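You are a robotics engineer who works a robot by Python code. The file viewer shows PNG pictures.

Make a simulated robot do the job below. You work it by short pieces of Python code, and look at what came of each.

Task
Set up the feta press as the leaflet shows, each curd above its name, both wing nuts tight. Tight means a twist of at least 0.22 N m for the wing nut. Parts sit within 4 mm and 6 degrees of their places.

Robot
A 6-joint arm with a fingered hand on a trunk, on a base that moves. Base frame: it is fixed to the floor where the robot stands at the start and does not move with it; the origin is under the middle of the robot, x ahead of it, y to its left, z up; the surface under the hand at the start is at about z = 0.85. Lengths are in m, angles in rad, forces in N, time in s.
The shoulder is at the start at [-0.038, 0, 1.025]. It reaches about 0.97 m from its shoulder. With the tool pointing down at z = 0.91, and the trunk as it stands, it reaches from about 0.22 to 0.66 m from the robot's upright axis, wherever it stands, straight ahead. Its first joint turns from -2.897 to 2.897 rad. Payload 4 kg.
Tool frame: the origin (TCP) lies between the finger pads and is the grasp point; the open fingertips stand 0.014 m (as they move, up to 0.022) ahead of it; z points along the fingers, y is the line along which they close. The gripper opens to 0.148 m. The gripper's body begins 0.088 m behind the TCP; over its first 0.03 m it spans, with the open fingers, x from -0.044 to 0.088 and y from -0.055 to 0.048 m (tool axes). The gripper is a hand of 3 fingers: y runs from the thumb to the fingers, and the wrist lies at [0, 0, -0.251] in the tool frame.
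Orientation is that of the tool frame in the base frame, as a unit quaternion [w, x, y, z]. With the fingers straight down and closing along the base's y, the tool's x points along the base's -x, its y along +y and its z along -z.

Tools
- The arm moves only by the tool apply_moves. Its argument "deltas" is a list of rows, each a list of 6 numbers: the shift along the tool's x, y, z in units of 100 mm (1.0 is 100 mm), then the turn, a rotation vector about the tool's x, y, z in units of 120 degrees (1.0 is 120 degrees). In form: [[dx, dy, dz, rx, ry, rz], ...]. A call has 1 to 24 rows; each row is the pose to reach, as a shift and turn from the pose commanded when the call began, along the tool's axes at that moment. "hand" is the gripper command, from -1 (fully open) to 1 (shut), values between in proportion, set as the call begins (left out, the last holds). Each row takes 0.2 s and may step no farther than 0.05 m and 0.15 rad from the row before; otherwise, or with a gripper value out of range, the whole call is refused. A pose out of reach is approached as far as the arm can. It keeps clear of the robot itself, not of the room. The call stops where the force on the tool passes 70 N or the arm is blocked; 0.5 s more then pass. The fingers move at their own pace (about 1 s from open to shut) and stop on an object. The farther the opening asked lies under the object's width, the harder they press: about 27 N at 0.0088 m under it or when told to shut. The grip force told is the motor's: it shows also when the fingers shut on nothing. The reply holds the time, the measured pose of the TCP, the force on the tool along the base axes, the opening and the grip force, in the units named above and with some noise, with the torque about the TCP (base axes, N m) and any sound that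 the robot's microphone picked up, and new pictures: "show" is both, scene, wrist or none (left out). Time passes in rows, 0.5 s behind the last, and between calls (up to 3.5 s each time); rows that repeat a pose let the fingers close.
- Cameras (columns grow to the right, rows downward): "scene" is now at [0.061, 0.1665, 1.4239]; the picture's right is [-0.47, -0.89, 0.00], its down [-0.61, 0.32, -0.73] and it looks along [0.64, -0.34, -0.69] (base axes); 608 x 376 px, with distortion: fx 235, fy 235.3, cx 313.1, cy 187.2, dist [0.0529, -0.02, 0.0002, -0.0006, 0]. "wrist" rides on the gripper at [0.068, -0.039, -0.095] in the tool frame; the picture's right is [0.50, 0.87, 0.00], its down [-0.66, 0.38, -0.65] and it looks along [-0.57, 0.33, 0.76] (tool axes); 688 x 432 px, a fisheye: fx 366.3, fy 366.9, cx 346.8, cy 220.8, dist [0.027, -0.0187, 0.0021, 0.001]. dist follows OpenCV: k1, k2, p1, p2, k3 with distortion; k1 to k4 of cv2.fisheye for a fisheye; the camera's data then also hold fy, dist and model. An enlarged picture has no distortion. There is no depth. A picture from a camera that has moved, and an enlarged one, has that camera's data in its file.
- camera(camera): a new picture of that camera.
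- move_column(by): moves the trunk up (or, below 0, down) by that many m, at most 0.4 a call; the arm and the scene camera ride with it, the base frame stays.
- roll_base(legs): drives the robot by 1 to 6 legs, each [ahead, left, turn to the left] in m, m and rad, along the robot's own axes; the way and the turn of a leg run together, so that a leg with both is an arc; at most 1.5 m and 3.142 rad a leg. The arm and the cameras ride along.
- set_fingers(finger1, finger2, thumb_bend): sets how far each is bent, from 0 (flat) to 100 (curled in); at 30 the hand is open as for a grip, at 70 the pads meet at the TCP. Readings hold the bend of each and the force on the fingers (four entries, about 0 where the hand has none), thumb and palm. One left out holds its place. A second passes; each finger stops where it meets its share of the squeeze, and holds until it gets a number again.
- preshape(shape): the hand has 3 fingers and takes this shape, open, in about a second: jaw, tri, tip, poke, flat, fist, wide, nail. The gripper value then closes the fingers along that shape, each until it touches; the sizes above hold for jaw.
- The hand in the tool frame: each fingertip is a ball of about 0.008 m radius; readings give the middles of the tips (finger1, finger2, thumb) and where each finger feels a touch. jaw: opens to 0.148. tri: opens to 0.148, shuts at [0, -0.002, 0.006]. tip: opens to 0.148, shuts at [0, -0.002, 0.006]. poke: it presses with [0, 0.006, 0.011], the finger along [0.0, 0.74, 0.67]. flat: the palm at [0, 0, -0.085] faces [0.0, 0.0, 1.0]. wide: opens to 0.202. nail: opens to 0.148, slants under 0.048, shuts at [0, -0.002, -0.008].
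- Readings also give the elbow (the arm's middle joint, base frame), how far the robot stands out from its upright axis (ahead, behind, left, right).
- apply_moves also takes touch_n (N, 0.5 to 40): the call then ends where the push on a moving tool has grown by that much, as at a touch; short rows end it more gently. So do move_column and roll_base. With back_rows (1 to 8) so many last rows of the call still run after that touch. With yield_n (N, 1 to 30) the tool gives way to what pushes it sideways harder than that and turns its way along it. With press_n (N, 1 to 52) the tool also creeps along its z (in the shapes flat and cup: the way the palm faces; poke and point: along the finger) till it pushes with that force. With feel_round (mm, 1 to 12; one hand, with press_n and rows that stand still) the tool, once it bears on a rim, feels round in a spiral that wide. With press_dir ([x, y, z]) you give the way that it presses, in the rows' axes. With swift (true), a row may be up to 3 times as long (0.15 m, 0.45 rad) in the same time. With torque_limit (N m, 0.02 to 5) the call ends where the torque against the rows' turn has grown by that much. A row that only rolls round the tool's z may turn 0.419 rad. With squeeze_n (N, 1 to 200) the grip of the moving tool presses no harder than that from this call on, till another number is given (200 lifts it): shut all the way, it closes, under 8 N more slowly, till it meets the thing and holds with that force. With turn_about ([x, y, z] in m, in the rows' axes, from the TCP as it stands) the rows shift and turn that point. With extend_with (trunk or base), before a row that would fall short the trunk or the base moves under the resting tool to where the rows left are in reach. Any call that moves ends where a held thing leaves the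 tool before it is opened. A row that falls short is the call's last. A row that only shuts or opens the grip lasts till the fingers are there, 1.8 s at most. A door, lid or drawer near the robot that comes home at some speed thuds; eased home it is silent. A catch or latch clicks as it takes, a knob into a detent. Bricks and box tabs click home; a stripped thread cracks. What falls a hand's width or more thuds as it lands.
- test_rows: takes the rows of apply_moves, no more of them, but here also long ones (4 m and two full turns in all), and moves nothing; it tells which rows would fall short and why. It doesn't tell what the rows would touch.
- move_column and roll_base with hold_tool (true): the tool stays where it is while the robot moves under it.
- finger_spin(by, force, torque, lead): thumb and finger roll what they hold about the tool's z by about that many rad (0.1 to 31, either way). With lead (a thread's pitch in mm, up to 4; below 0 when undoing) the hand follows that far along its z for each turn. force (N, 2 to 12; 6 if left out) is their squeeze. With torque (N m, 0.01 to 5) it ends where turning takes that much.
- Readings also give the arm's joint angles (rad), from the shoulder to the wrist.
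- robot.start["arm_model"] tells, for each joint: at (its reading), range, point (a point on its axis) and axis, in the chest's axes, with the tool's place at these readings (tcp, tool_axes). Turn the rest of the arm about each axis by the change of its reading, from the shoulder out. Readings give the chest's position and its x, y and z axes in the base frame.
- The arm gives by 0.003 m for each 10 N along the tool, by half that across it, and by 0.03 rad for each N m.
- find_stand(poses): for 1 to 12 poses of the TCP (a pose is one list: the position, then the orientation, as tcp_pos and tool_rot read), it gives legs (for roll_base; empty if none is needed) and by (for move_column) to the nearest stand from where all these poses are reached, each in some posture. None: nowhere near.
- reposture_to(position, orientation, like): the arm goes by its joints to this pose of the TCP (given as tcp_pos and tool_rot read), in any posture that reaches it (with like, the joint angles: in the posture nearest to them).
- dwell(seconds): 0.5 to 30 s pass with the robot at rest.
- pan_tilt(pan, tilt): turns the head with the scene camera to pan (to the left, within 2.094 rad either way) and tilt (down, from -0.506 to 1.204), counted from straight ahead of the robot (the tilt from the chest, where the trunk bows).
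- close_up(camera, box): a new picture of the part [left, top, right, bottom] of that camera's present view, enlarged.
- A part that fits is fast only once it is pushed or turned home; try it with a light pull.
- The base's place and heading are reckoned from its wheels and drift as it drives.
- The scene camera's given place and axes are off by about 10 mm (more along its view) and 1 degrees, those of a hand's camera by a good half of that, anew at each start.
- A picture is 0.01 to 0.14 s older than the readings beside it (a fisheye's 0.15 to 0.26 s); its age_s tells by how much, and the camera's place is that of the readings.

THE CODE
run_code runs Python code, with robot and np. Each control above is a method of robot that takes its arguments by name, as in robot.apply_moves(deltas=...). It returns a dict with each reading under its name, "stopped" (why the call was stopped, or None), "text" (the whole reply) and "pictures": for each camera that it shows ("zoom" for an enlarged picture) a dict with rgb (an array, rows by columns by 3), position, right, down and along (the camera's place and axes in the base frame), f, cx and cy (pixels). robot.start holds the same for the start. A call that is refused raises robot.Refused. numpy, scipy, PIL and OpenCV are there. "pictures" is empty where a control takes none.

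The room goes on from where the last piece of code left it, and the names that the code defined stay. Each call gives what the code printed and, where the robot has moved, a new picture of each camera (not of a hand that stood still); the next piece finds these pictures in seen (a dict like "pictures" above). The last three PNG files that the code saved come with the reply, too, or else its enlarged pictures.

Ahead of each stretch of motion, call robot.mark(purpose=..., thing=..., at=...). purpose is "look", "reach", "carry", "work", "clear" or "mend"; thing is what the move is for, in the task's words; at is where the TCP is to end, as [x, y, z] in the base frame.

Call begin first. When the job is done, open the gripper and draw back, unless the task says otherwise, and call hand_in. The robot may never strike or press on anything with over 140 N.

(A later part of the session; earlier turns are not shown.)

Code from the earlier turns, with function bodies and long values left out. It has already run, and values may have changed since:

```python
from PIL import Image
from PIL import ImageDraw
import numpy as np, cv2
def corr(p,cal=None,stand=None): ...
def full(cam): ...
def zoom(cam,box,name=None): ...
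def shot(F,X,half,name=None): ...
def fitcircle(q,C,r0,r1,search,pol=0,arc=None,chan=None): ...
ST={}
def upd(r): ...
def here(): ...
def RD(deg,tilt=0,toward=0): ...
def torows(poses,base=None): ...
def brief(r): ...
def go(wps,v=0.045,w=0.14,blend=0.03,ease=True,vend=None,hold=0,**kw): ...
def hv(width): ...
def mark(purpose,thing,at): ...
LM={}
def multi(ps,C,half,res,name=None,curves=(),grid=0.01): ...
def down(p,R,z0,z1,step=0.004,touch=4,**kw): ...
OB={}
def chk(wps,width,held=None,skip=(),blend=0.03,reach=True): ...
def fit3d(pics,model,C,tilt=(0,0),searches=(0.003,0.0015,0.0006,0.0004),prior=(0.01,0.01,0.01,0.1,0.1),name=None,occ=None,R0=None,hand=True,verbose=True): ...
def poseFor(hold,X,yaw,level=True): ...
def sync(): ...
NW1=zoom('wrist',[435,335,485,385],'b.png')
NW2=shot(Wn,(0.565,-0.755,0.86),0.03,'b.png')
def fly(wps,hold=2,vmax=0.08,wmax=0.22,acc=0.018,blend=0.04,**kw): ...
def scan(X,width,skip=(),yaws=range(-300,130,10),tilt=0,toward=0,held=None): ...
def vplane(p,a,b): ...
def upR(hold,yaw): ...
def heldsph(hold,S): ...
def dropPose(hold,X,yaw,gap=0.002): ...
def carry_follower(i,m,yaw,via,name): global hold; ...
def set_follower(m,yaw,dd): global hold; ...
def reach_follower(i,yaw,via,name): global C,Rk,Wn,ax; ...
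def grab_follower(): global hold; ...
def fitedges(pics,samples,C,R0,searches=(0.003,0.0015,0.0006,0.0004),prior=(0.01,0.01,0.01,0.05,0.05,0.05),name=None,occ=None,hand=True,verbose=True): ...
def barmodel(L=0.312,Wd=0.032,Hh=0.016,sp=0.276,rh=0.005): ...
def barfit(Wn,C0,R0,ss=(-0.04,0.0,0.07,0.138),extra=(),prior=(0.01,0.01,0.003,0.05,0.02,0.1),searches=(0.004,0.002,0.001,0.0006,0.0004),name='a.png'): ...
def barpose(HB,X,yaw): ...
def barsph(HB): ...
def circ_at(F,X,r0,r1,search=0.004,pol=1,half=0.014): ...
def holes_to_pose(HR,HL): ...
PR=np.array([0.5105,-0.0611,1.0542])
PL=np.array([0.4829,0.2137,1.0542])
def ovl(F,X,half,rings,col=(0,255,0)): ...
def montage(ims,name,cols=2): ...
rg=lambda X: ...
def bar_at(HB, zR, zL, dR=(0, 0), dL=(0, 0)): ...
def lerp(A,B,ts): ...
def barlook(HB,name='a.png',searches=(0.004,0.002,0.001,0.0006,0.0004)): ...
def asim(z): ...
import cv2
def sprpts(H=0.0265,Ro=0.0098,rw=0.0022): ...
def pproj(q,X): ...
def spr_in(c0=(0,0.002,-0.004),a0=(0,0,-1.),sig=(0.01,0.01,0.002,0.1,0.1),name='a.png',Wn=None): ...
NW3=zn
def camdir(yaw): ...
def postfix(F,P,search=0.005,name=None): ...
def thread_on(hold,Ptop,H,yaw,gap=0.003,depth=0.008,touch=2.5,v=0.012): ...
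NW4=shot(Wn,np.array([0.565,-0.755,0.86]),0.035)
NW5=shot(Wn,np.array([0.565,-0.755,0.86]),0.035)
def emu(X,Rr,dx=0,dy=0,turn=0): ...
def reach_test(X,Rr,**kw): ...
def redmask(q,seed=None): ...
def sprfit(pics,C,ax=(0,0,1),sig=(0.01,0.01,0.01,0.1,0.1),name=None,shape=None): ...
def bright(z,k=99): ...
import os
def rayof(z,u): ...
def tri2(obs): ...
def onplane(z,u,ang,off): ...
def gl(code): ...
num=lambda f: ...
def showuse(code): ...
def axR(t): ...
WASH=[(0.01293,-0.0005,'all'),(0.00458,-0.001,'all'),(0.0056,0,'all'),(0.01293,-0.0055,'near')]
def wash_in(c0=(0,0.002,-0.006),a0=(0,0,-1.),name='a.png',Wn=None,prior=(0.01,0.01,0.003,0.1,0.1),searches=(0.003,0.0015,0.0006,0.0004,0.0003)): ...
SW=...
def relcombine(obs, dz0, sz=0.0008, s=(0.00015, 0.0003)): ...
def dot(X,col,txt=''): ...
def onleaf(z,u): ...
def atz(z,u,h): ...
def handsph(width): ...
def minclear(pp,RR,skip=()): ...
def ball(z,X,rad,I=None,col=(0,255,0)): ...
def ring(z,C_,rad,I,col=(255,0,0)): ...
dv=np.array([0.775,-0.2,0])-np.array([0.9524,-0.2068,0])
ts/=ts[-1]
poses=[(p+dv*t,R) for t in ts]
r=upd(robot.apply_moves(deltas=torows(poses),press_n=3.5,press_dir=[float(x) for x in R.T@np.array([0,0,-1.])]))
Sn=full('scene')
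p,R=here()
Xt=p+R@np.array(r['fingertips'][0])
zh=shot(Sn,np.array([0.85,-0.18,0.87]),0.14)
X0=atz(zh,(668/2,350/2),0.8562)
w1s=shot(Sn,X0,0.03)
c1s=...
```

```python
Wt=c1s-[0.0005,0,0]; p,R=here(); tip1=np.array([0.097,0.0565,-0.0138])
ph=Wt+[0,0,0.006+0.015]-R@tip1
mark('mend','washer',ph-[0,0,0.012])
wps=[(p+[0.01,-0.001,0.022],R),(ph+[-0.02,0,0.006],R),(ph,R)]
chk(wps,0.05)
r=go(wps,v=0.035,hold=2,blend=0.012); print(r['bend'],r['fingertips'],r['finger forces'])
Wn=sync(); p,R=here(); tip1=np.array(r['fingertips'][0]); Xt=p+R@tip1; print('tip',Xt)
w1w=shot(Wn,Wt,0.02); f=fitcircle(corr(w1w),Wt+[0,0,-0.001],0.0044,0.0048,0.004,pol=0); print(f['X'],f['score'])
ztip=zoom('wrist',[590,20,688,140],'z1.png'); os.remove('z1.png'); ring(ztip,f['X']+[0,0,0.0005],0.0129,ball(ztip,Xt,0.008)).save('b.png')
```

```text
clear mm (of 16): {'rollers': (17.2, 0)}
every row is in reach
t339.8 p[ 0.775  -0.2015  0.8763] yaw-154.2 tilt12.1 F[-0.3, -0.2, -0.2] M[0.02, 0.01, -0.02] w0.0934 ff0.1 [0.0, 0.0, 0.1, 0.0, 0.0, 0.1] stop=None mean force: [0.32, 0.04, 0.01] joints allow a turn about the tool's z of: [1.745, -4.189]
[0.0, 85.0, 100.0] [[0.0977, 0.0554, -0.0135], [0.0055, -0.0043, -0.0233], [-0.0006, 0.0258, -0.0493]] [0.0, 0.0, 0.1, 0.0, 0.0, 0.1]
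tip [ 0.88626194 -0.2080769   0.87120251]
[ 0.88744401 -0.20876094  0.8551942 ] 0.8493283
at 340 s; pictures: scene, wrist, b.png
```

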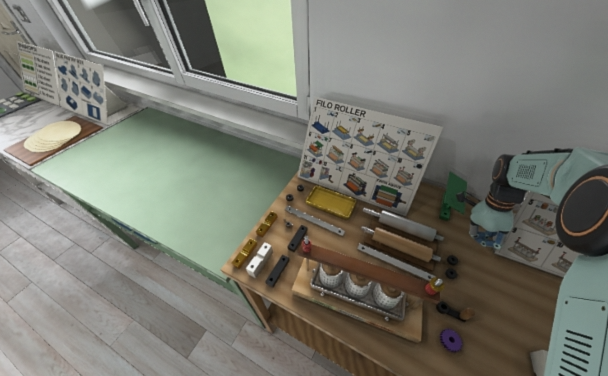

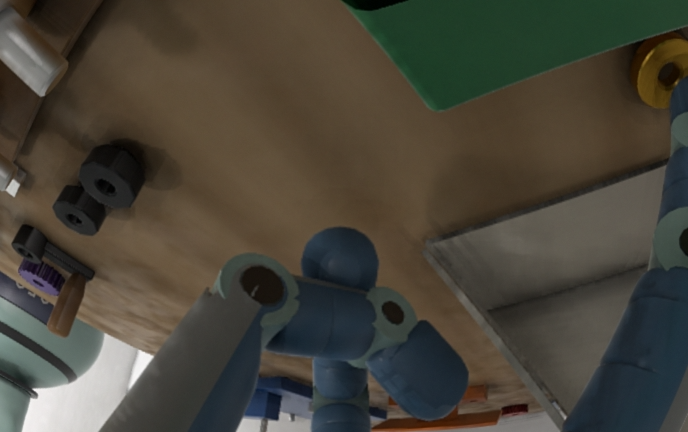

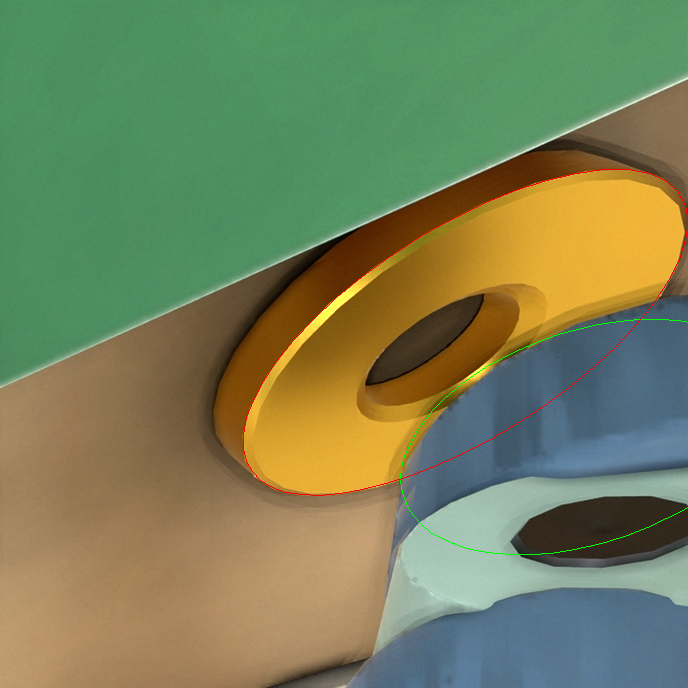

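```python
dxy=np.r_[(f['X']-Xt)[:2],0]
mark('work','washer',np.array([0.775,-0.2,0.862])-R@tip1)
r=down(p+dxy,R,p[2]-0.004,p[2]-0.016,step=0.003,touch=4); print(r['fingertips'],r['finger forces'])
p,R=here(); print('tip',p+R@np.array(r['fingertips'][0]))
dv=np.r_[np.array([0.775,-0.2])-f['X'][:2],0]; ts=np.cumsum([0.3,0.6]+[1]*14+[0.7,0.4]); ts/=ts[-1]
poses=[(p-[0,0,0.004],R)]+[(p-[0,0,0.004]+dv*t,R) for t in ts]
print([(round(m[0]*1e3),m[1]) for m in (minclear(*x) for x in poses[::3])])
r=upd(robot.apply_moves(deltas=torows(poses))); brief(r); print(r['fingertips'],r['finger forces'])
Wn=sync(); p,R=here(); Xt=p+R@np.array(r['fingertips'][0]); print('tip',Xt)
```

```text
t341.6 p[ 0.7771 -0.2018  0.8629] yaw-154.1 tilt11.3 F[-1.0, -0.7, 2.8] M[-0.04, -0.25, -0.04] w0.0919 ff1.3 [2.8, 0.1, 0.0, 0.0, 0.0, 0.0] stop=stopped in row 6: the force on the tool changed by as much as was asked; the commanded pose now lies on the row's line, as far along as the tool got touch: [[0.0974, 0.0559, -0.008], -, -] joints allow a turn about the tool's z of: [1.745, -4.189] stopped in row 6: the force on the tool changed by as much as was asked; the commanded pose now lies on the row's line, as far along as the tool got
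[[0.0969, 0.0556, -0.0131], [0.0055, -0.0043, -0.0233], [-0.0006, 0.0258, -0.0493]] [2.8, 0.1, 0.0, 0.0, 0.0, 0.0]
tip [ 0.88928524 -0.20938965  0.85985977]
[(5, 'gp5'), (7, 'gp5'), (12, 'rollers'), (10, 'rollers'), (10, 'rollers'), (10, 'rollers'), (10, 'rollers')]
t345.9 p[ 0.6648 -0.1921  0.8602] yaw-154.0 tilt11.4 F[-0.4, 0.4, 2.8] M[-0.02, -0.26, 0.07] w0.0946 ff0.9 [2.8, 0.0, 0.0, 0.1, 0.0, 0.0] stop=None touch: [[0.0989, 0.0575, -0.0115], -, -] joints allow a turn about the tool's z of: [1.745, -4.189]
[[0.0992, 0.0581, -0.0161], [0.0055, -0.0043, -0.0233], [-0.0006, 0.0258, -0.0493]] [2.8, 0.0, 0.0, 0.1, 0.0, 0.0]
tip [ 0.77916642 -0.19995645  0.86204501]
at 346 s; pictures: scene, wrist
```

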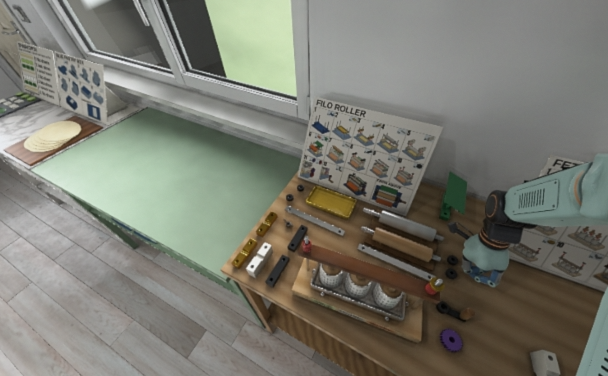

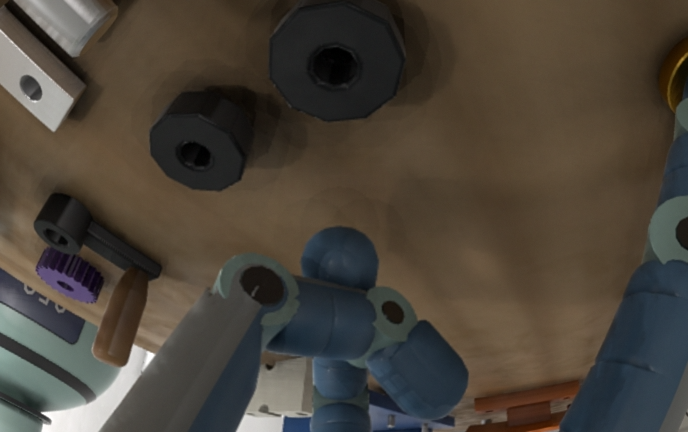

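```python
Cw=np.r_[Xt[:2],0.8562]; Rk=RD(-150)
mark('reach','washer',np.r_[Cw[:2],0.85])
r=go([(p+[0,0,0.025],R)],v=0.03)
p,R=here()
wps=[(np.array([0.70,-0.196,0.925]),RD(-152,6,215)),(np.r_[Cw[:2]-[0.004,0],0.925],Rk)]
r=fly(wps,hold=2,hand=hv(0.033),vmax=0.03); print(r['shape'],r['bend'],r['fingertips'])
```

```text
t347.1 p[ 0.6641 -0.1929  0.8854] yaw-154.1 tilt11.8 F[0.3, -0.8, 0.0] M[-0.04, 0.03, 0.01] w0.0931 ff0.0 [0.1, 0.0, 0.0, 0.0, 0.2, 0.0] stop=None joints allow a turn about the tool's z of: [1.745, -4.189]
rows 8 k 1 t348.9 p[ 0.7748 -0.2014  0.9246] yaw-149.8 tilt0.0 F[0.0, 1.2, -0.3] M[-0.01, -0.04, -0.01] w0.0332 ff0.0 [0.0, 0.0, 0.0, 0.0, 0.0, 0.0] stop=None mean force: [-0.28, 0.02, -0.39] joints allow a turn about the tool's z of: [1.92, -3.84]
nail [66.0, 66.0, 54.0] [[0.0214, 0.0123, -0.0082], [-0.0212, 0.0117, -0.0078], [0.0007, -0.0252, -0.0081]]
at 349 s; pictures: scene, wrist
```

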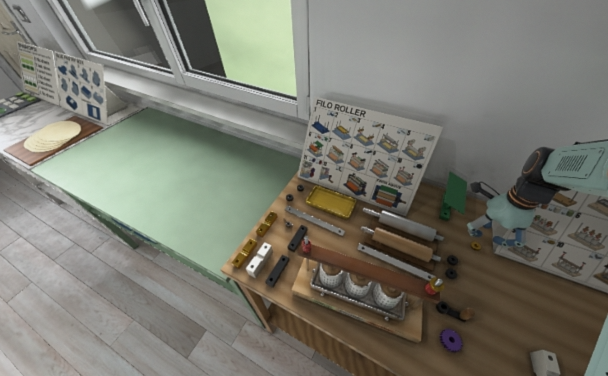

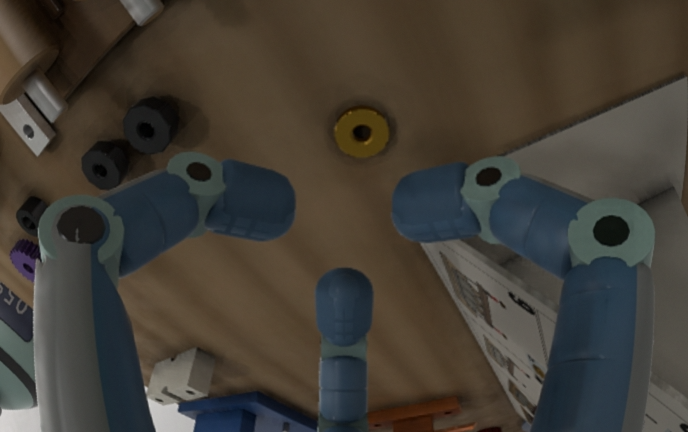

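```python
Wn=sync(); p,R=here(); zwa=shot(Wn,Cw,0.028)
f=fitcircle(corr(zwa),Cw,0.0127,0.0131,0.012,pol=0); print(f['X'],f['score'])
cw,aw=fit3d([zwa],WASH,f['X'],searches=(0.002,0.001,0.0006,0.0004,0.0003),prior=(0.01,0.01,0.001,0.01,0.01),name='a.png'); print(R.T@(cw-p))
scan(np.r_[cw[:2],0.85],0.034,(),np.arange(-170,-125,5))
```

```text
[ 0.77955453 -0.20750191  0.8562    ] 0.9744702
fit [ 0.7791 -0.2085  0.8553] tilt deg [-0.2 -0.2] n 319 med mm 0.03 {('w', 0): (96, 0.02), ('w', 1): (96, -0.02), ('w', 2): (89, -0.02), ('w', 3): (38, -0.03)}
[0.00036376 0.00916524 0.06979892]
-170:17leaf -165:19leaf -160:18leaf -155:16leaf -150:13leaf -145:10leaf -140:6leaf -135:3leaf -130:-1leaf
at 349 s; pictures: a.png
```

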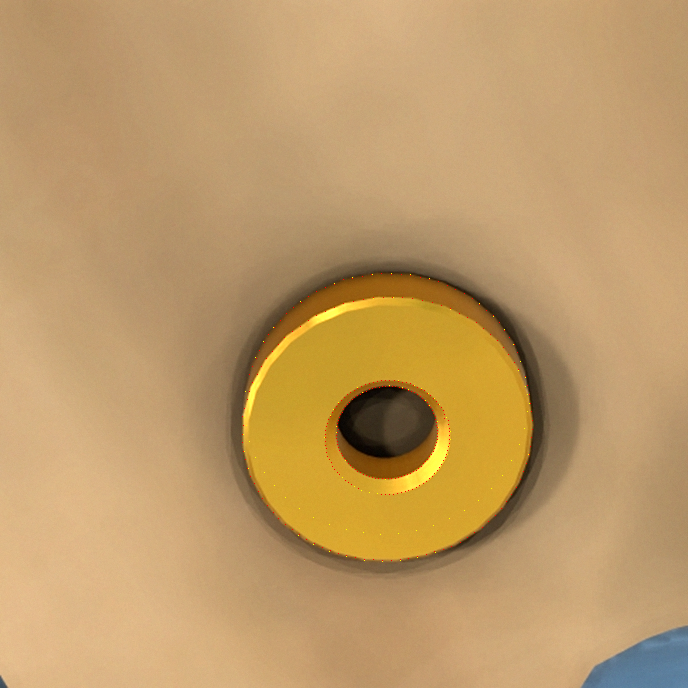

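```python
Rk=RD(-158); tgt=np.r_[(cw-Rk@[0,-0.0007,0])[:2],0.8595]
r=go([(tgt+[0,0,0.035],Rk),(tgt,Rk)],v=0.03,hold=2)
Wn,c,a,h=wash_in((0,-0.0007,0.0035)); print(ST['tips'])
```

```text
t350.3 p[ 0.7803 -0.2088  0.8601] yaw-158.1 tilt0.1 F[0.1, -0.2, -0.3] M[0.01, -0.04, -0.03] w0.0332 ff0.1 [0.1, 0.0, 0.0, 0.1, 0.0, 0.1] stop=None mean force: [-0.37, 0.16, -0.59] joints allow a turn about the tool's z of: [1.92, -4.014]
fit [ 0.7791 -0.2069  0.8544] tilt deg [-0.1 -0.1] n 320 med mm 0.02 {('w', 0): (96, 0.01), ('w', 1): (96, -0.02), ('w', 2): (90, -0.02), ('w', 3): (38, 0.0)}
hold [-0.0004 -0.0008  0.0043] [-0.003 -0.002 -1.   ]
[[ 0.0214  0.0123 -0.0082]
 [-0.0212  0.0117 -0.0078]
 [ 0.0007 -0.0252 -0.0081]]
at 350 s; pictures: scene, wrist, a.png
```

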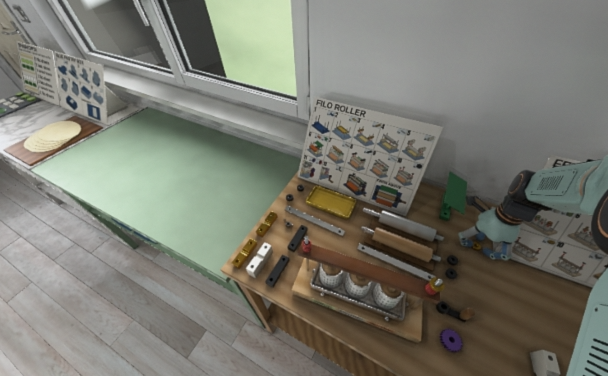

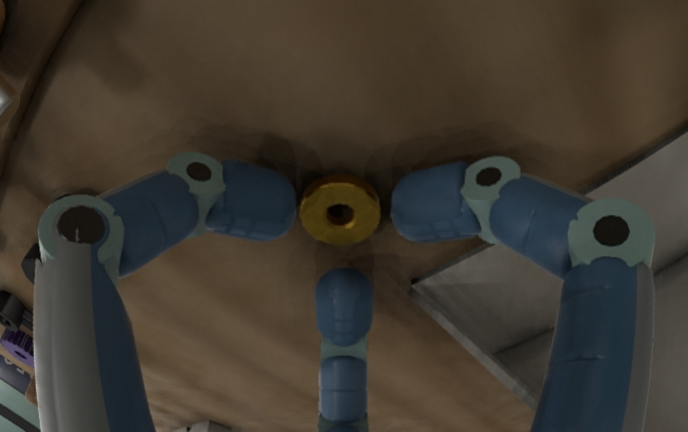

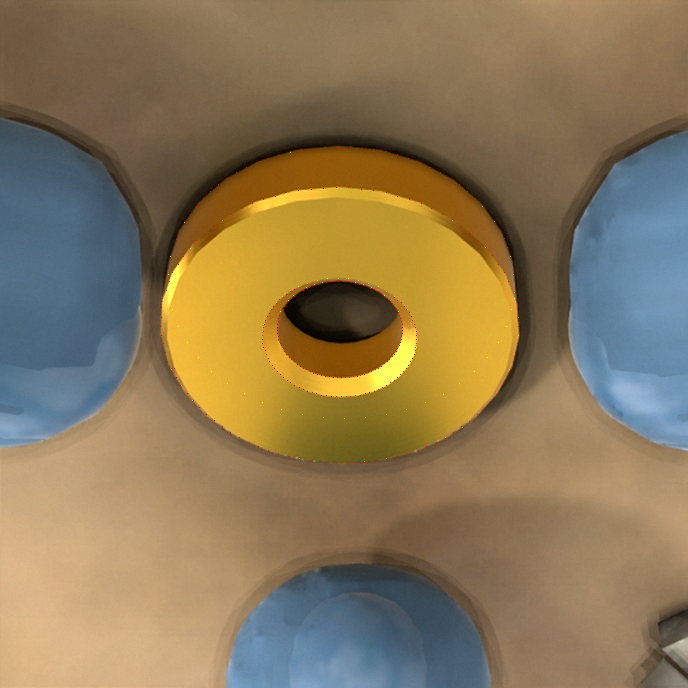

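```python
p,R=here(); pt=c-R@np.array([0,0.0,0.0])
r=upd(robot.apply_moves(deltas=torows([(pt-[0,0,d],R) for d in (0.0,0.003,0.005,0.007,0.009,0.011)]),touch_n=4)); brief(r)
r=upd(robot.apply_moves(deltas=[[0]*6]*2,press_n=12)); brief(r); print(r['finger forces'])
r=upd(robot.apply_moves(deltas=[[0]*6]*5,hand=1,squeeze_n=24,press_n=8)); brief(r); print(r['fingertips'],r['finger forces'])
Wn,c,a,hold=wash_in((0,0,-0.0065))
if min(r['finger forces'][i] for i in (0,1,4))>12 and hold[0][2]<-0.006:
    p,R=here(); mark('carry','washer',np.r_[PL[:2],1.029])
    r=upd(robot.apply_moves(deltas=torows([(p+[0,0,d],R) for d in (0.006,0.014,0.022,0.028,0.028)]))); brief(r); print(r['fingertips'],r['finger forces'])
    Wn,c,a,hold=wash_in(hold[0],hold[1])
```

```text
t352.0 p[ 0.7799 -0.2071  0.8505] yaw-158.1 tilt0.1 F[0.6, -0.1, 1.0] M[-0.01, -0.01, -0.03] w0.0334 ff0.0 [1.1, 0.3, 0.0, 0.0, 0.1, 0.0] stop=stopped in row 6: the force on the tool changed by as much as was asked; the commanded pose now lies on the row's line, as far along as the tool got touch: [[0.0177, 0.0106, -0.0003], -, -] joints allow a turn about the tool's z of: [1.92, -4.014] stopped in row 6: the force on the tool changed by as much as was asked; the commanded pose now lies on the row's line, as far along as the tool got
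t352.7 p[ 0.7798 -0.2078  0.8489] yaw-158.1 tilt0.2 F[0.8, 0.3, 10.8] M[0.0, 0.04, 0.03] w0.0344 ff0.1 [4.0, 3.8, 0.0, 0.0, 2.9, 0.0] stop=None mean force: [0.28, -0.25, 7.25] touch: [[0.0166, 0.011, -0.0009], [-0.0177, 0.0095, -0.0012], [-0.0009, -0.0235, -0.0011]] joints allow a turn about the tool's z of: [1.92, -4.014]
[4.0, 3.8, 0.0, 0.0, 2.9, 0.0]
t353.9 p[ 0.7802 -0.2093  0.8472] yaw-158.1 tilt0.2 F[0.4, -0.1, 4.4] M[0.06, 0.03, -0.03] w0.0233 ff23.5 [19.5, 18.6, 0.0, 0.1, 19.0, 0.0] stop=None mean force: [0.12, 0.05, 7.86] touch: [[0.0109, 0.0073, -0.0037], [-0.0111, 0.0074, -0.005], [-0.002, -0.0134, -0.0036]] joints allow a turn about the tool's z of: [1.92, -4.014]
[[0.0161, 0.0085, -0.0103], [-0.0158, 0.0091, -0.0097], [-0.0001, -0.0184, -0.0102]] [19.5, 18.6, 0.0, 0.1, 19.0, 0.0]
fit [ 0.7791 -0.2084  0.8552] tilt deg [0.1 0. ] n 247 med mm 0.02 {('w', 0): (41, 0.02), ('w', 1): (96, -0.02), ('w', 2): (91, -0.02), ('w', 3): (19, 0.02)}
hold [-0.0007  0.0003 -0.007 ] [ 0.004 -0.002 -1.   ]
t355.1 p[ 0.7804 -0.2081  0.8732] yaw-158.1 tilt0.1 F[-0.4, 0.7, -0.7] M[-0.03, -0.02, -0.04] w0.0223 ff24.0 [18.2, 17.7, 0.0, 0.0, 17.5, 0.1] stop=None touch: [[0.0109, 0.0066, -0.0043], [-0.0118, 0.0077, -0.0039], [-0.0018, -0.013, -0.005]] joints allow a turn about the tool's z of: [1.92, -4.014]
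[[0.0159, 0.0075, -0.009], [-0.0146, 0.0083, -0.0101], [0.0001, -0.0178, -0.0081]] [18.2, 17.7, 0.0, 0.0, 17.5, 0.1]
fit [ 0.7785 -0.2078  0.8798] tilt deg [0.5 1.2] n 243 med mm 0.01 {('w', 0): (33, 0.0), ('w', 1): (96, 0.0), ('w', 2): (96, -0.01), ('w', 3): (18, 0.01)}
hold [-0.0004  0.0001 -0.0065] [ 0.016 -0.017 -1.   ]
at 355 s; pictures: scene, wrist, a.png
```

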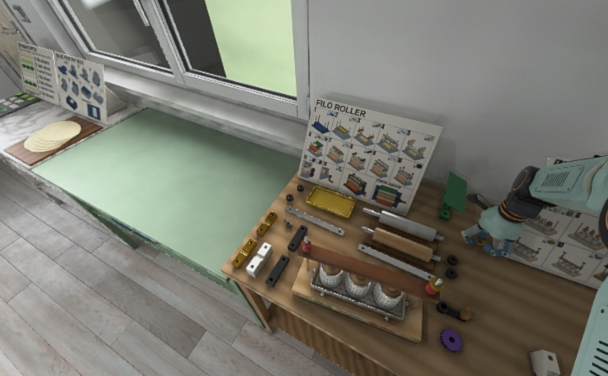

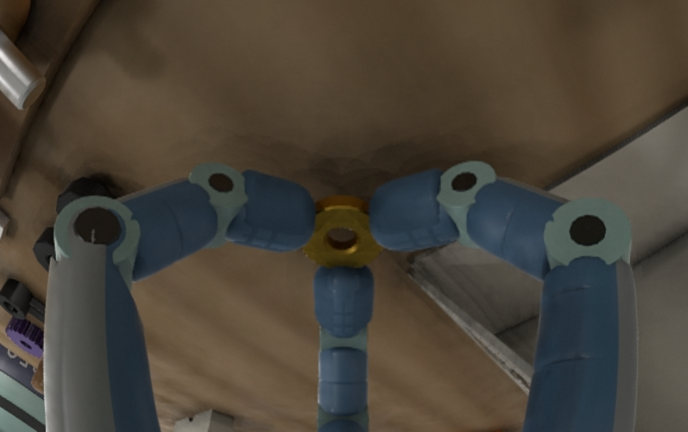

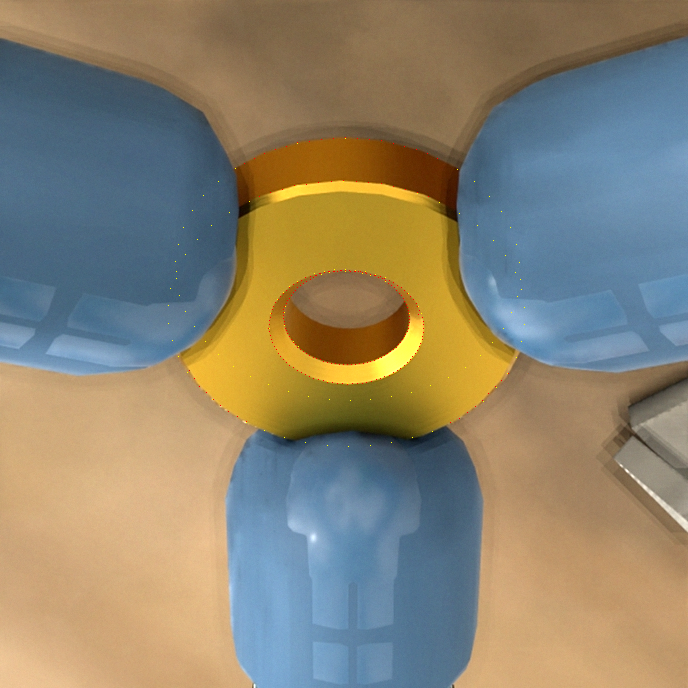

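```python
YL=-118; p,R=here(); pe,Re=poseFor(hold,PL+[0,0,0.006+0.010]-camdir(YL)*0.011,YL)
wps=[(p+[-0.01,0.003,0.07],R),(np.array([0.70,-0.10,1.04]),RD(-148)),(pe+[0.04,-0.055,0.03],RD(-122)),(pe,Re)]
chk(wps,0.023,held=heldsph(hold,SW))
ok='every row' in robot.test_rows(deltas=torows(wps))['text']
if ok:
    r=fly(wps,hold=2); print(r['fingertips'],r['finger forces'])
    Wn,c,a,hold=wash_in(hold[0],hold[1]); Sn=full('scene')
    fw=postfix(Wn,PL); fs=postfix(Sn,PL,0.002)
    zs=shot(Sn,c-[0,0,0.01],0.025); zw=shot(Wn,PL+[0,0,0.005],0.02)
    cs,as_=fit3d([zs],WASH,c-(fw['X']-PL),tilt=(-a[1],a[0]),searches=(0.002,0.001,0.0006,0.0004),prior=(0.01,0.01,0.0001,0.01,0.01),name='c.png')
    montage([fw['img'].resize((376,376)),fs['img'].resize((376,376))],'b.png',2)
    d=relcombine([(corr(Wn)['position'],c,fw['X']),(corr(Sn)['position'],cs,fs['X'])],c[2]-PL[2])
```

```text
clear mm (of 76): {'postL': (7.7, 75)}
every row is in reach
rows 16 k 1 t358.5 p[0.4861 0.2041 1.0625] yaw-118.1 tilt1.5 F[0.4, -0.1, -0.1] M[-0.03, 0.0, 0.04] w0.0218 ff24.2 [18.1, 19.7, 0.1, 0.0, 18.0, 0.0] stop=None mean force: [-0.48, 0.18, -0.39] touch: [[0.0101, 0.0078, -0.004], [-0.0109, 0.0059, -0.0042], [-0.0019, -0.0126, -0.0041]] joints allow a turn about the tool's z of: [1.396, -4.363]
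[[0.015, 0.0092, -0.008], [-0.0155, 0.0078, -0.0085], [0.0001, -0.0178, -0.0081]] [18.1, 19.7, 0.1, 0.0, 18.0, 0.0]
fit [0.4851 0.2045 1.0699] tilt deg [-0.5 -0.8] n 245 med mm 0.02 {('w', 0): (36, 0.0), ('w', 1): (96, 0.0), ('w', 2): (94, -0.02), ('w', 3): (19, 0.01)}
hold [-0.0006 -0.     -0.0064] [ 0.001 -0.021 -1.   ]
post seen [-0.43 -0.28  0.  ] 0.00296 0.54
post seen [0.27 1.06 0.  ] 0.00283 0.3
fit [0.4856 0.2049 1.0699] tilt deg [-0.4 -0.8] n 225 med mm 0.02 {('s', 0): (33, 0.02), ('s', 1): (96, -0.01), ('s', 2): (79, -0.01), ('s', 3): (17, -0.06)}
each [[2.6, -9.0, 15.7], [2.4, -9.9, 15.7]] -> [ 2.62 -9.58 15.09]
at 358 s; pictures: scene, wrist, a.png, c.png, b.png
```

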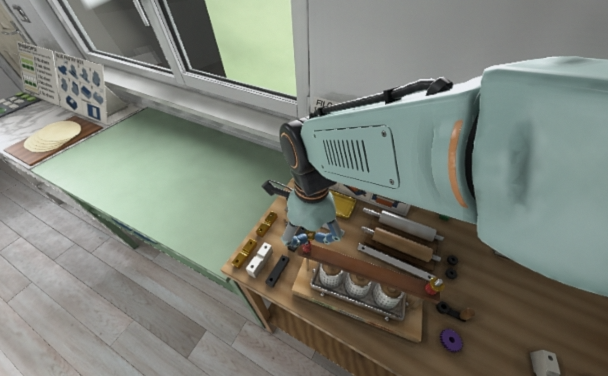

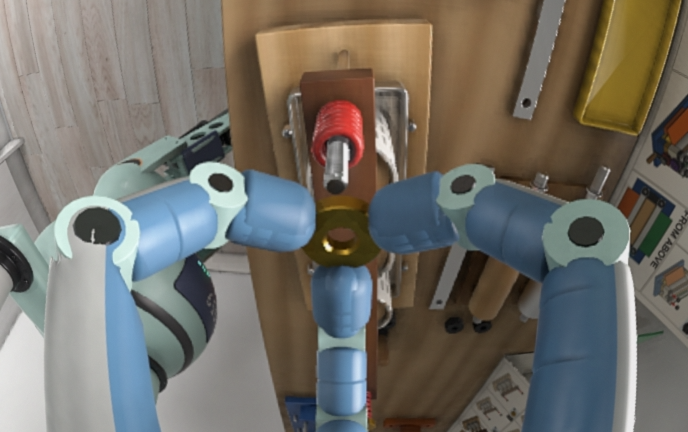

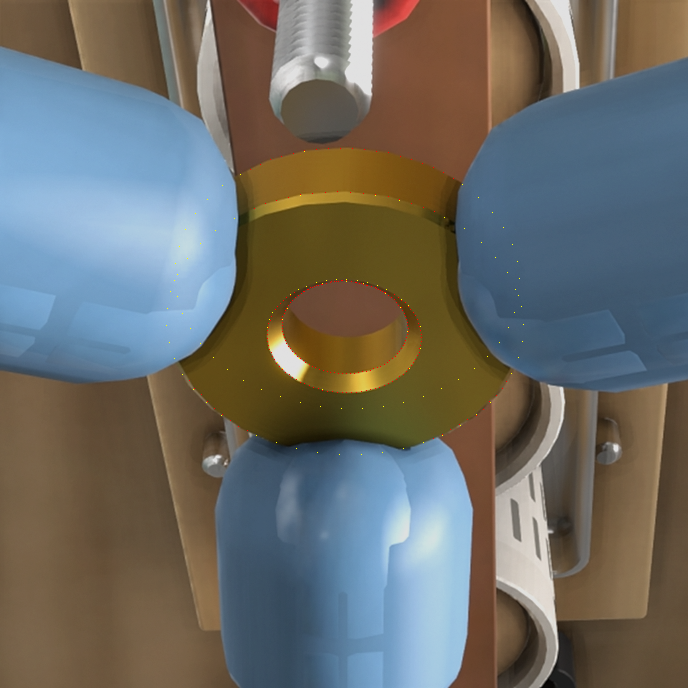

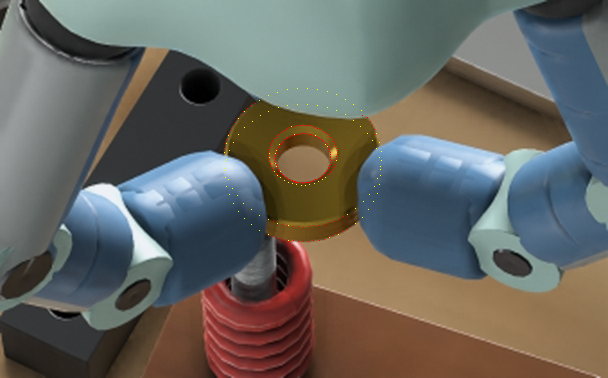

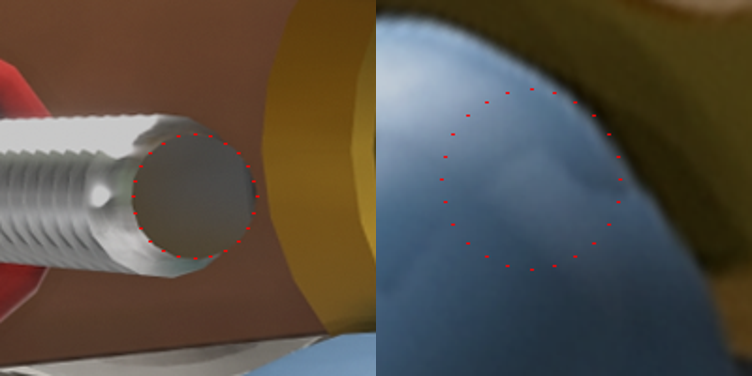

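```python
r,pa,Ra=thread_on(hold,c-np.array([0.00265,-0.0089,0.0157]),0.006,YL,gap=0.003,depth=0.007,touch=3)
if r['stopped'] is None:
    p,R=here(); zt=pa[2]-0.003-(PL[2]-1.0292); print(zt)
    r=down(p,R,p[2]-0.004,zt,step=0.004,touch=4)
Wn=sync(); Sn=full('scene')
montage([asim(shot(Sn,np.r_[PL[:2],1.025],0.03)),asim(shot(Sn,np.r_[PR[:2],1.02],0.03)),asim(shot(Wn,np.r_[PL[:2],1.035],0.025))],'b.png')
```

```text
t360.4 p[0.4834 0.2128 1.0469] yaw-118.1 tilt1.1 F[0.4, 0.5, -0.1] M[-0.02, -0.02, -0.02] w0.0218 ff24.2 [19.4, 18.0, 0.1, 0.1, 17.3, 0.0] stop=None touch: [[0.0102, 0.0065, -0.0044], [-0.0107, 0.0063, -0.0037], [-0.0021, -0.0133, -0.0036]] joints allow a turn about the tool's z of: [1.396, -4.363]
aim z [0.4826 0.2139 1.0468] touch would be at z 1.0538
1.0287797526714682
t361.8 p[0.4835 0.2136 1.0282] yaw-118.1 tilt1.1 F[-0.6, -0.4, -0.1] M[-0.01, -0.02, -0.01] w0.0219 ff24.0 [19.5, 18.0, 0.0, 0.1, 17.4, 0.0] stop=None touch: [[0.0101, 0.0071, -0.0036], [-0.0117, 0.0055, -0.0041], [-0.0021, -0.0127, -0.0041]] joints allow a turn about the tool's z of: [1.396, -4.363]
at 362 s; pictures: scene, wrist, b.png
```

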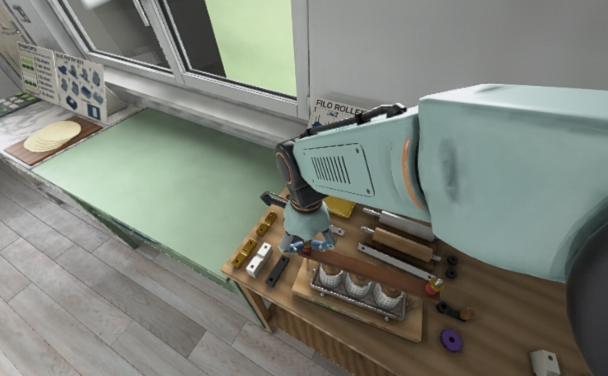

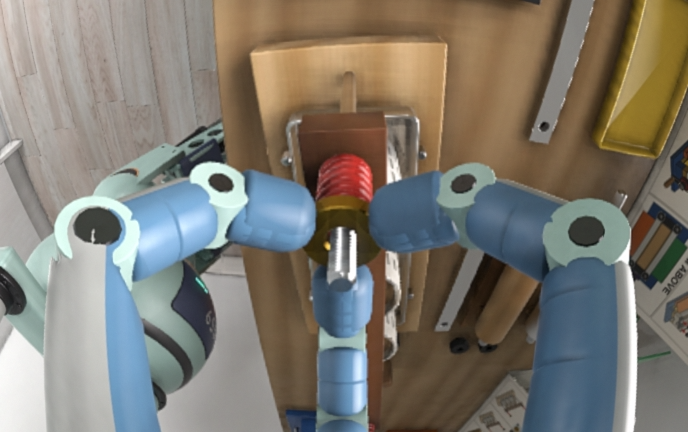

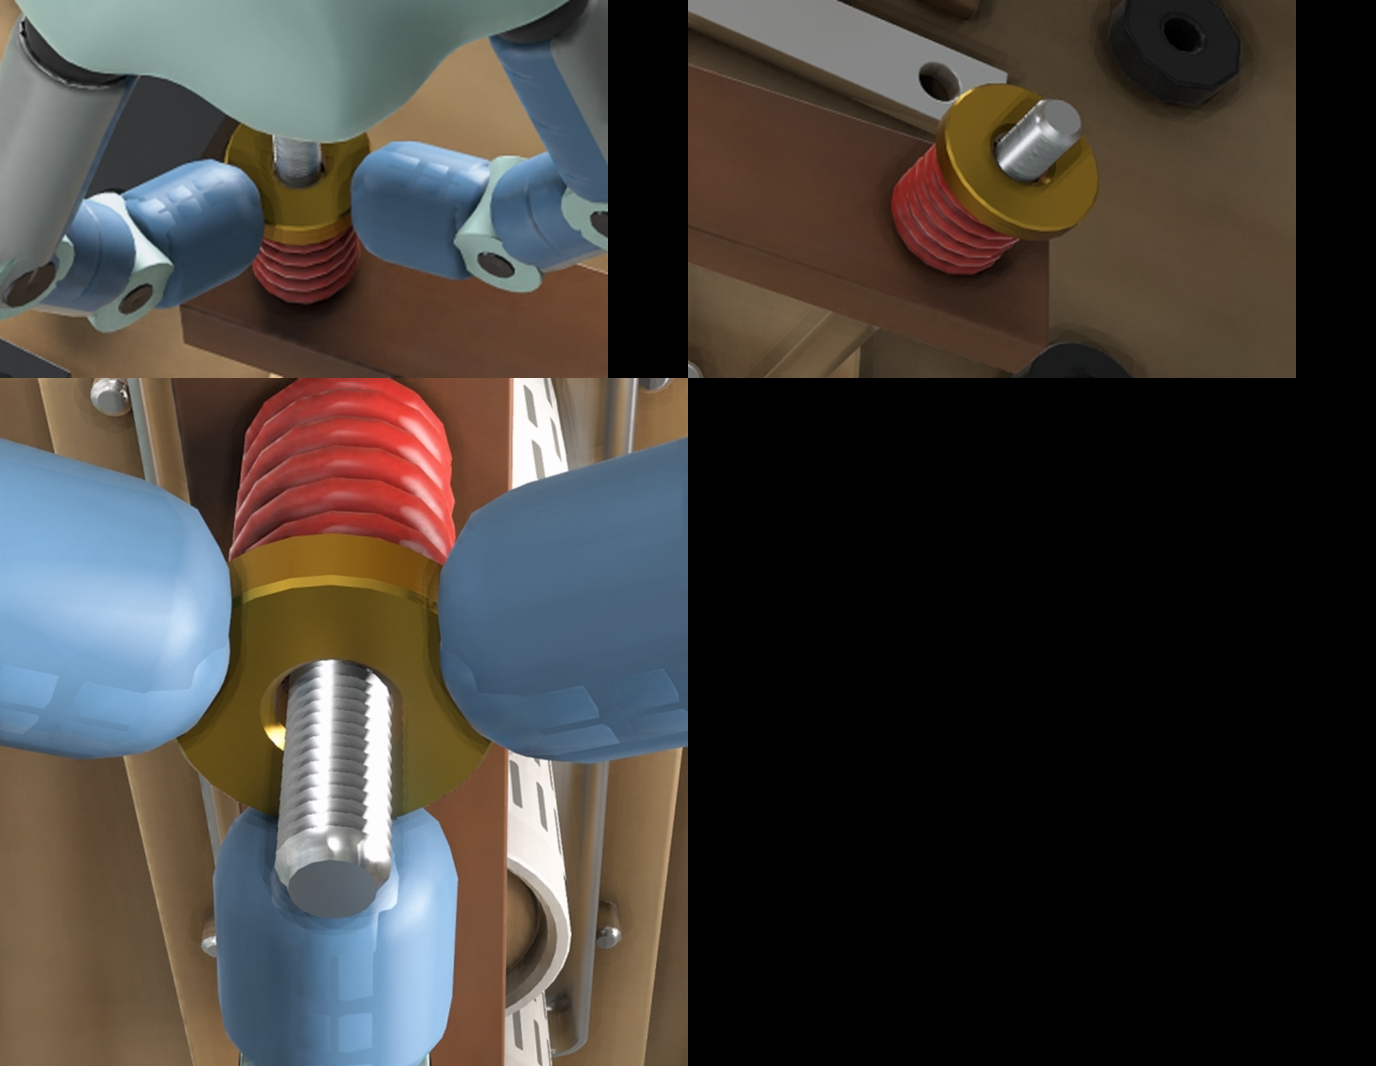

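```python
NR=np.array([0.565,-0.755,0.8625])
ims=[Image.fromarray(multi([z],NR,0.028,0.0001)) for z in (NW2,NW3,NW4,NW5)]; montage(ims,'a.png',2)
print([corr(z)['position'].round(3) for z in (NW2,NW3,NW4,NW5)])
```

```text
[array([ 0.389, -0.774,  1.094]), array([ 0.379, -0.658,  0.961]), array([ 0.342, -0.753,  0.997]), array([ 0.348, -0.753,  0.962])]
at 362 s; pictures: a.png
```

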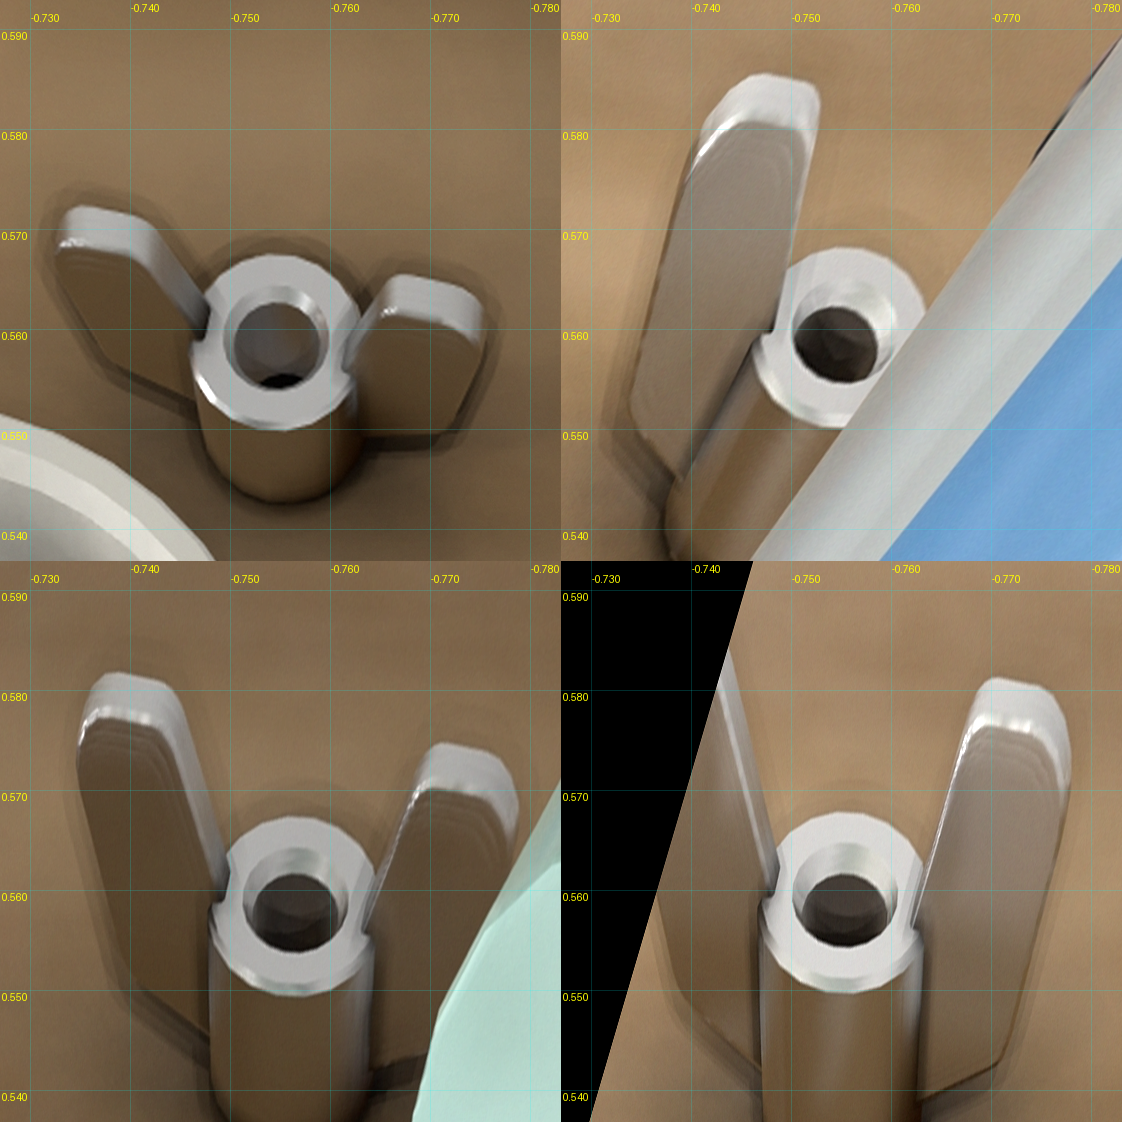

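```python
def vplane(z,C_,ang,off=0,half=0.026,zr=(-0.002,0.026),res=0.00007):
    q=corr(z); e=np.array([np.cos(np.radians(ang)),np.sin(np.radians(ang)),0]); n=np.array([-e[1],e[0],0]); n*=np.sign(n@(q['position']-C_))
    s=np.arange(half,-half,-res); h=np.arange(zr[1],zr[0],-res); X=np.array(C_)+n*off+s[None,:,None]*e+h[:,None,None]*np.array([0,0,1.])
    U=pproj(q,X.reshape(-1,3)).reshape(len(h),len(s),2).astype(np.float32); a_=cv2.remap(q['rgb'],U[...,0],U[...,1],cv2.INTER_CUBIC).astype(float)
    I=Image.fromarray(np.clip(a_*(235/max(np.percentile(a_,99),40)),0,255).astype(np.uint8)); D=ImageDraw.Draw(I,'RGBA')
    for v in np.arange(-0.025,0.026,0.005): x=(half-v)/res; D.line([x,0,x,I.height],fill=(0,255,255,60)); D.text((x+1,0),f'{v*1e3:.0f}',fill=(255,255,0))
    for v in np.arange(0,0.026,0.005): y=(zr[1]-v)/res; D.line([0,y,I.width,y],fill=(0,255,255,60)); D.text((0,y),f'{v*1e3:.0f}',fill=(255,255,0))
    return I
NRb=np.array([0.5592,-0.755,0.8505])
montage([vplane(NW2,NRb+[-0.0005,0.0003,0],79,0.0017),vplane(NW4,NRb+[-0.0003,-0.0013,0],79,0.0017),vplane(NW5,NRb+[0,-0.0003,0],79,0.0017),vplane(NW3,NRb+[0.0003,0,0],79,0.0017)],'a.png',2)
NL=np.array([0.60,0.35,0.8625]); zl=shot(Wn,NL,0.1)
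print(zl is None); Image.fromarray(multi([NW1],NL,0.03,0.0001)).save('b.png')
zl2=shot(Sn,NL,0.1); bright(zl2).resize((1216,752)).save('c.png')
```

```text
True
at 362 s; pictures: a.png, b.png, c.png
```

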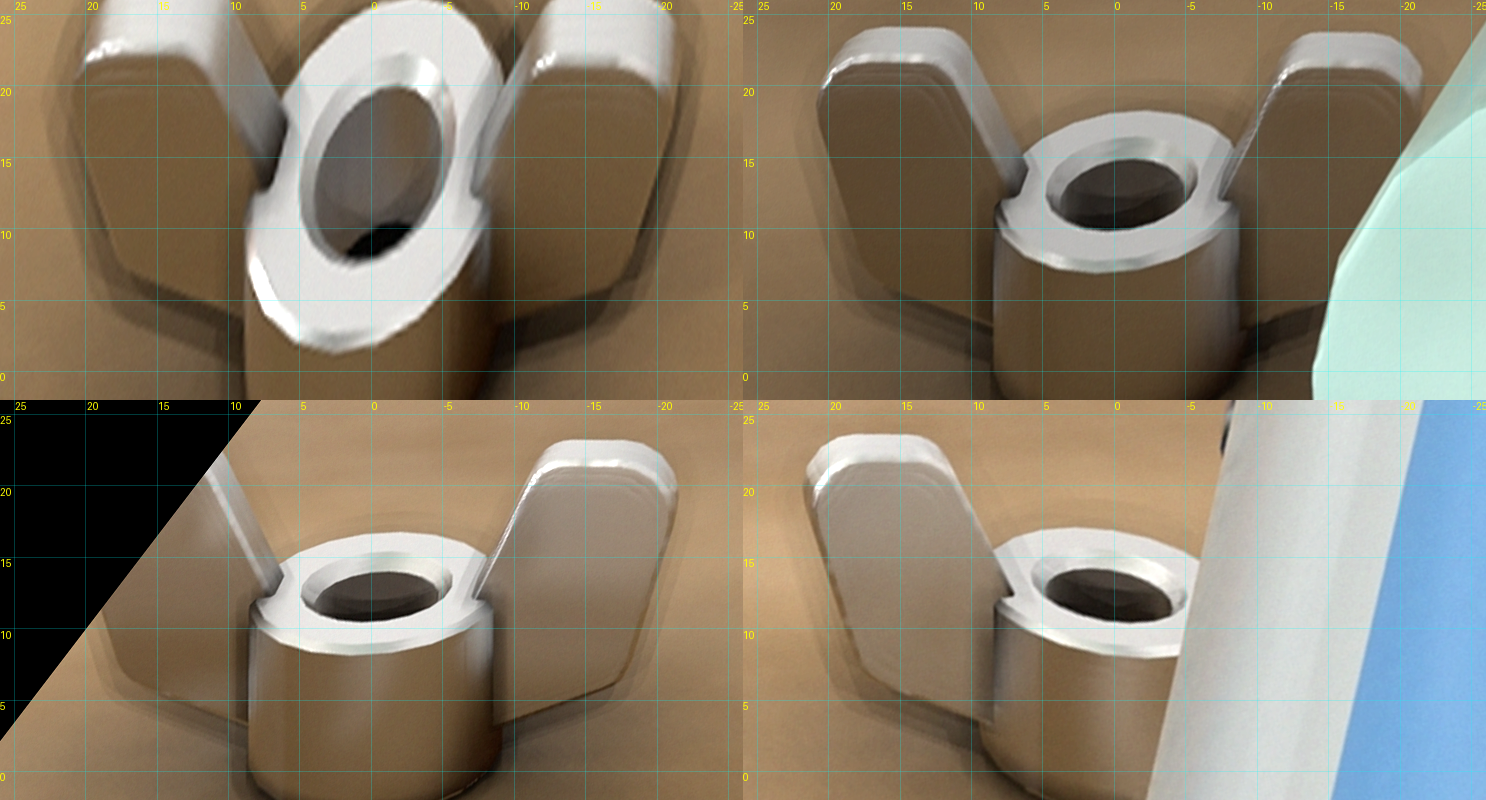

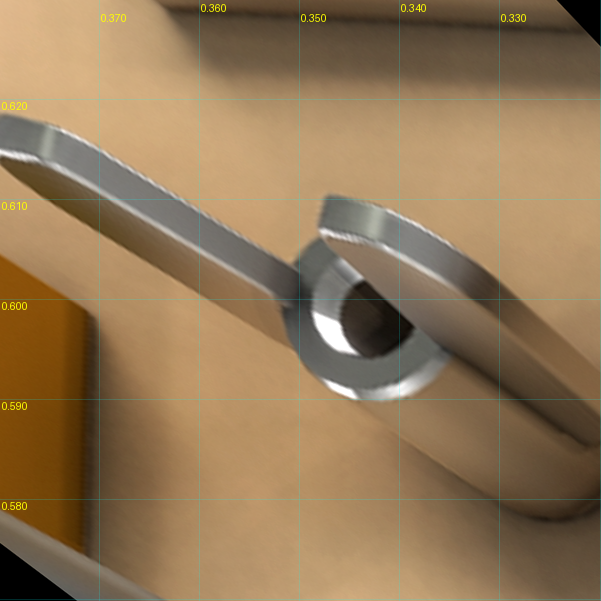

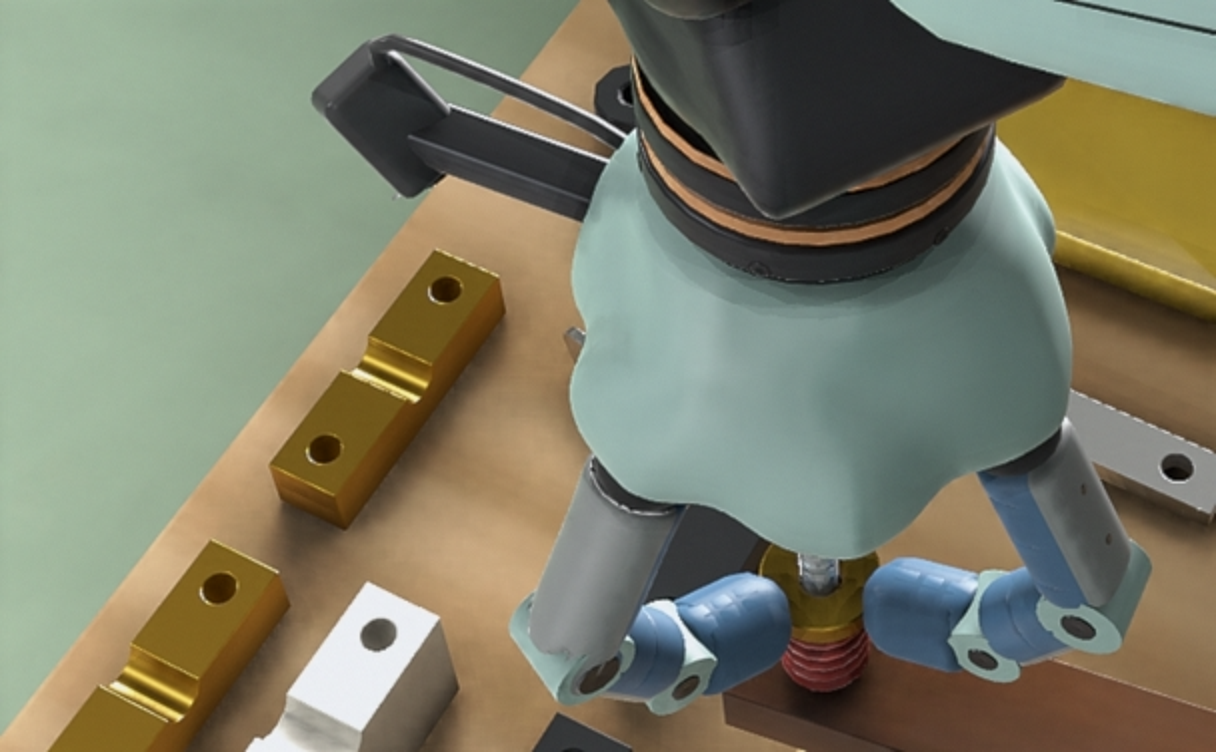

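```python
OB['spL']=('cyl',float(PL[0]),float(PL[1]),0.013,0.999,1.0355)
NL=np.array([0.599,0.343,0.8625]); p,R=here(); Rk=RD(-104)
up_=p+[0.008,0.004,0.062]
wps=[(np.array([0.56,0.29,1.06]),RD(-110)),(np.r_[NL[:2],0.97],Rk),(np.r_[NL[:2],0.905],Rk)]
print(robot.test_rows(deltas=torows([(up_,R)]+wps))['text'])
```

```text
every row is in reach
fingertips at the last pose, as now bent (base frame): [[0.605, 0.359, 0.914], [0.599, 0.329, 0.915], [0.576, 0.351, 0.914]]
at 362 s; pictures: scene, wrist
```

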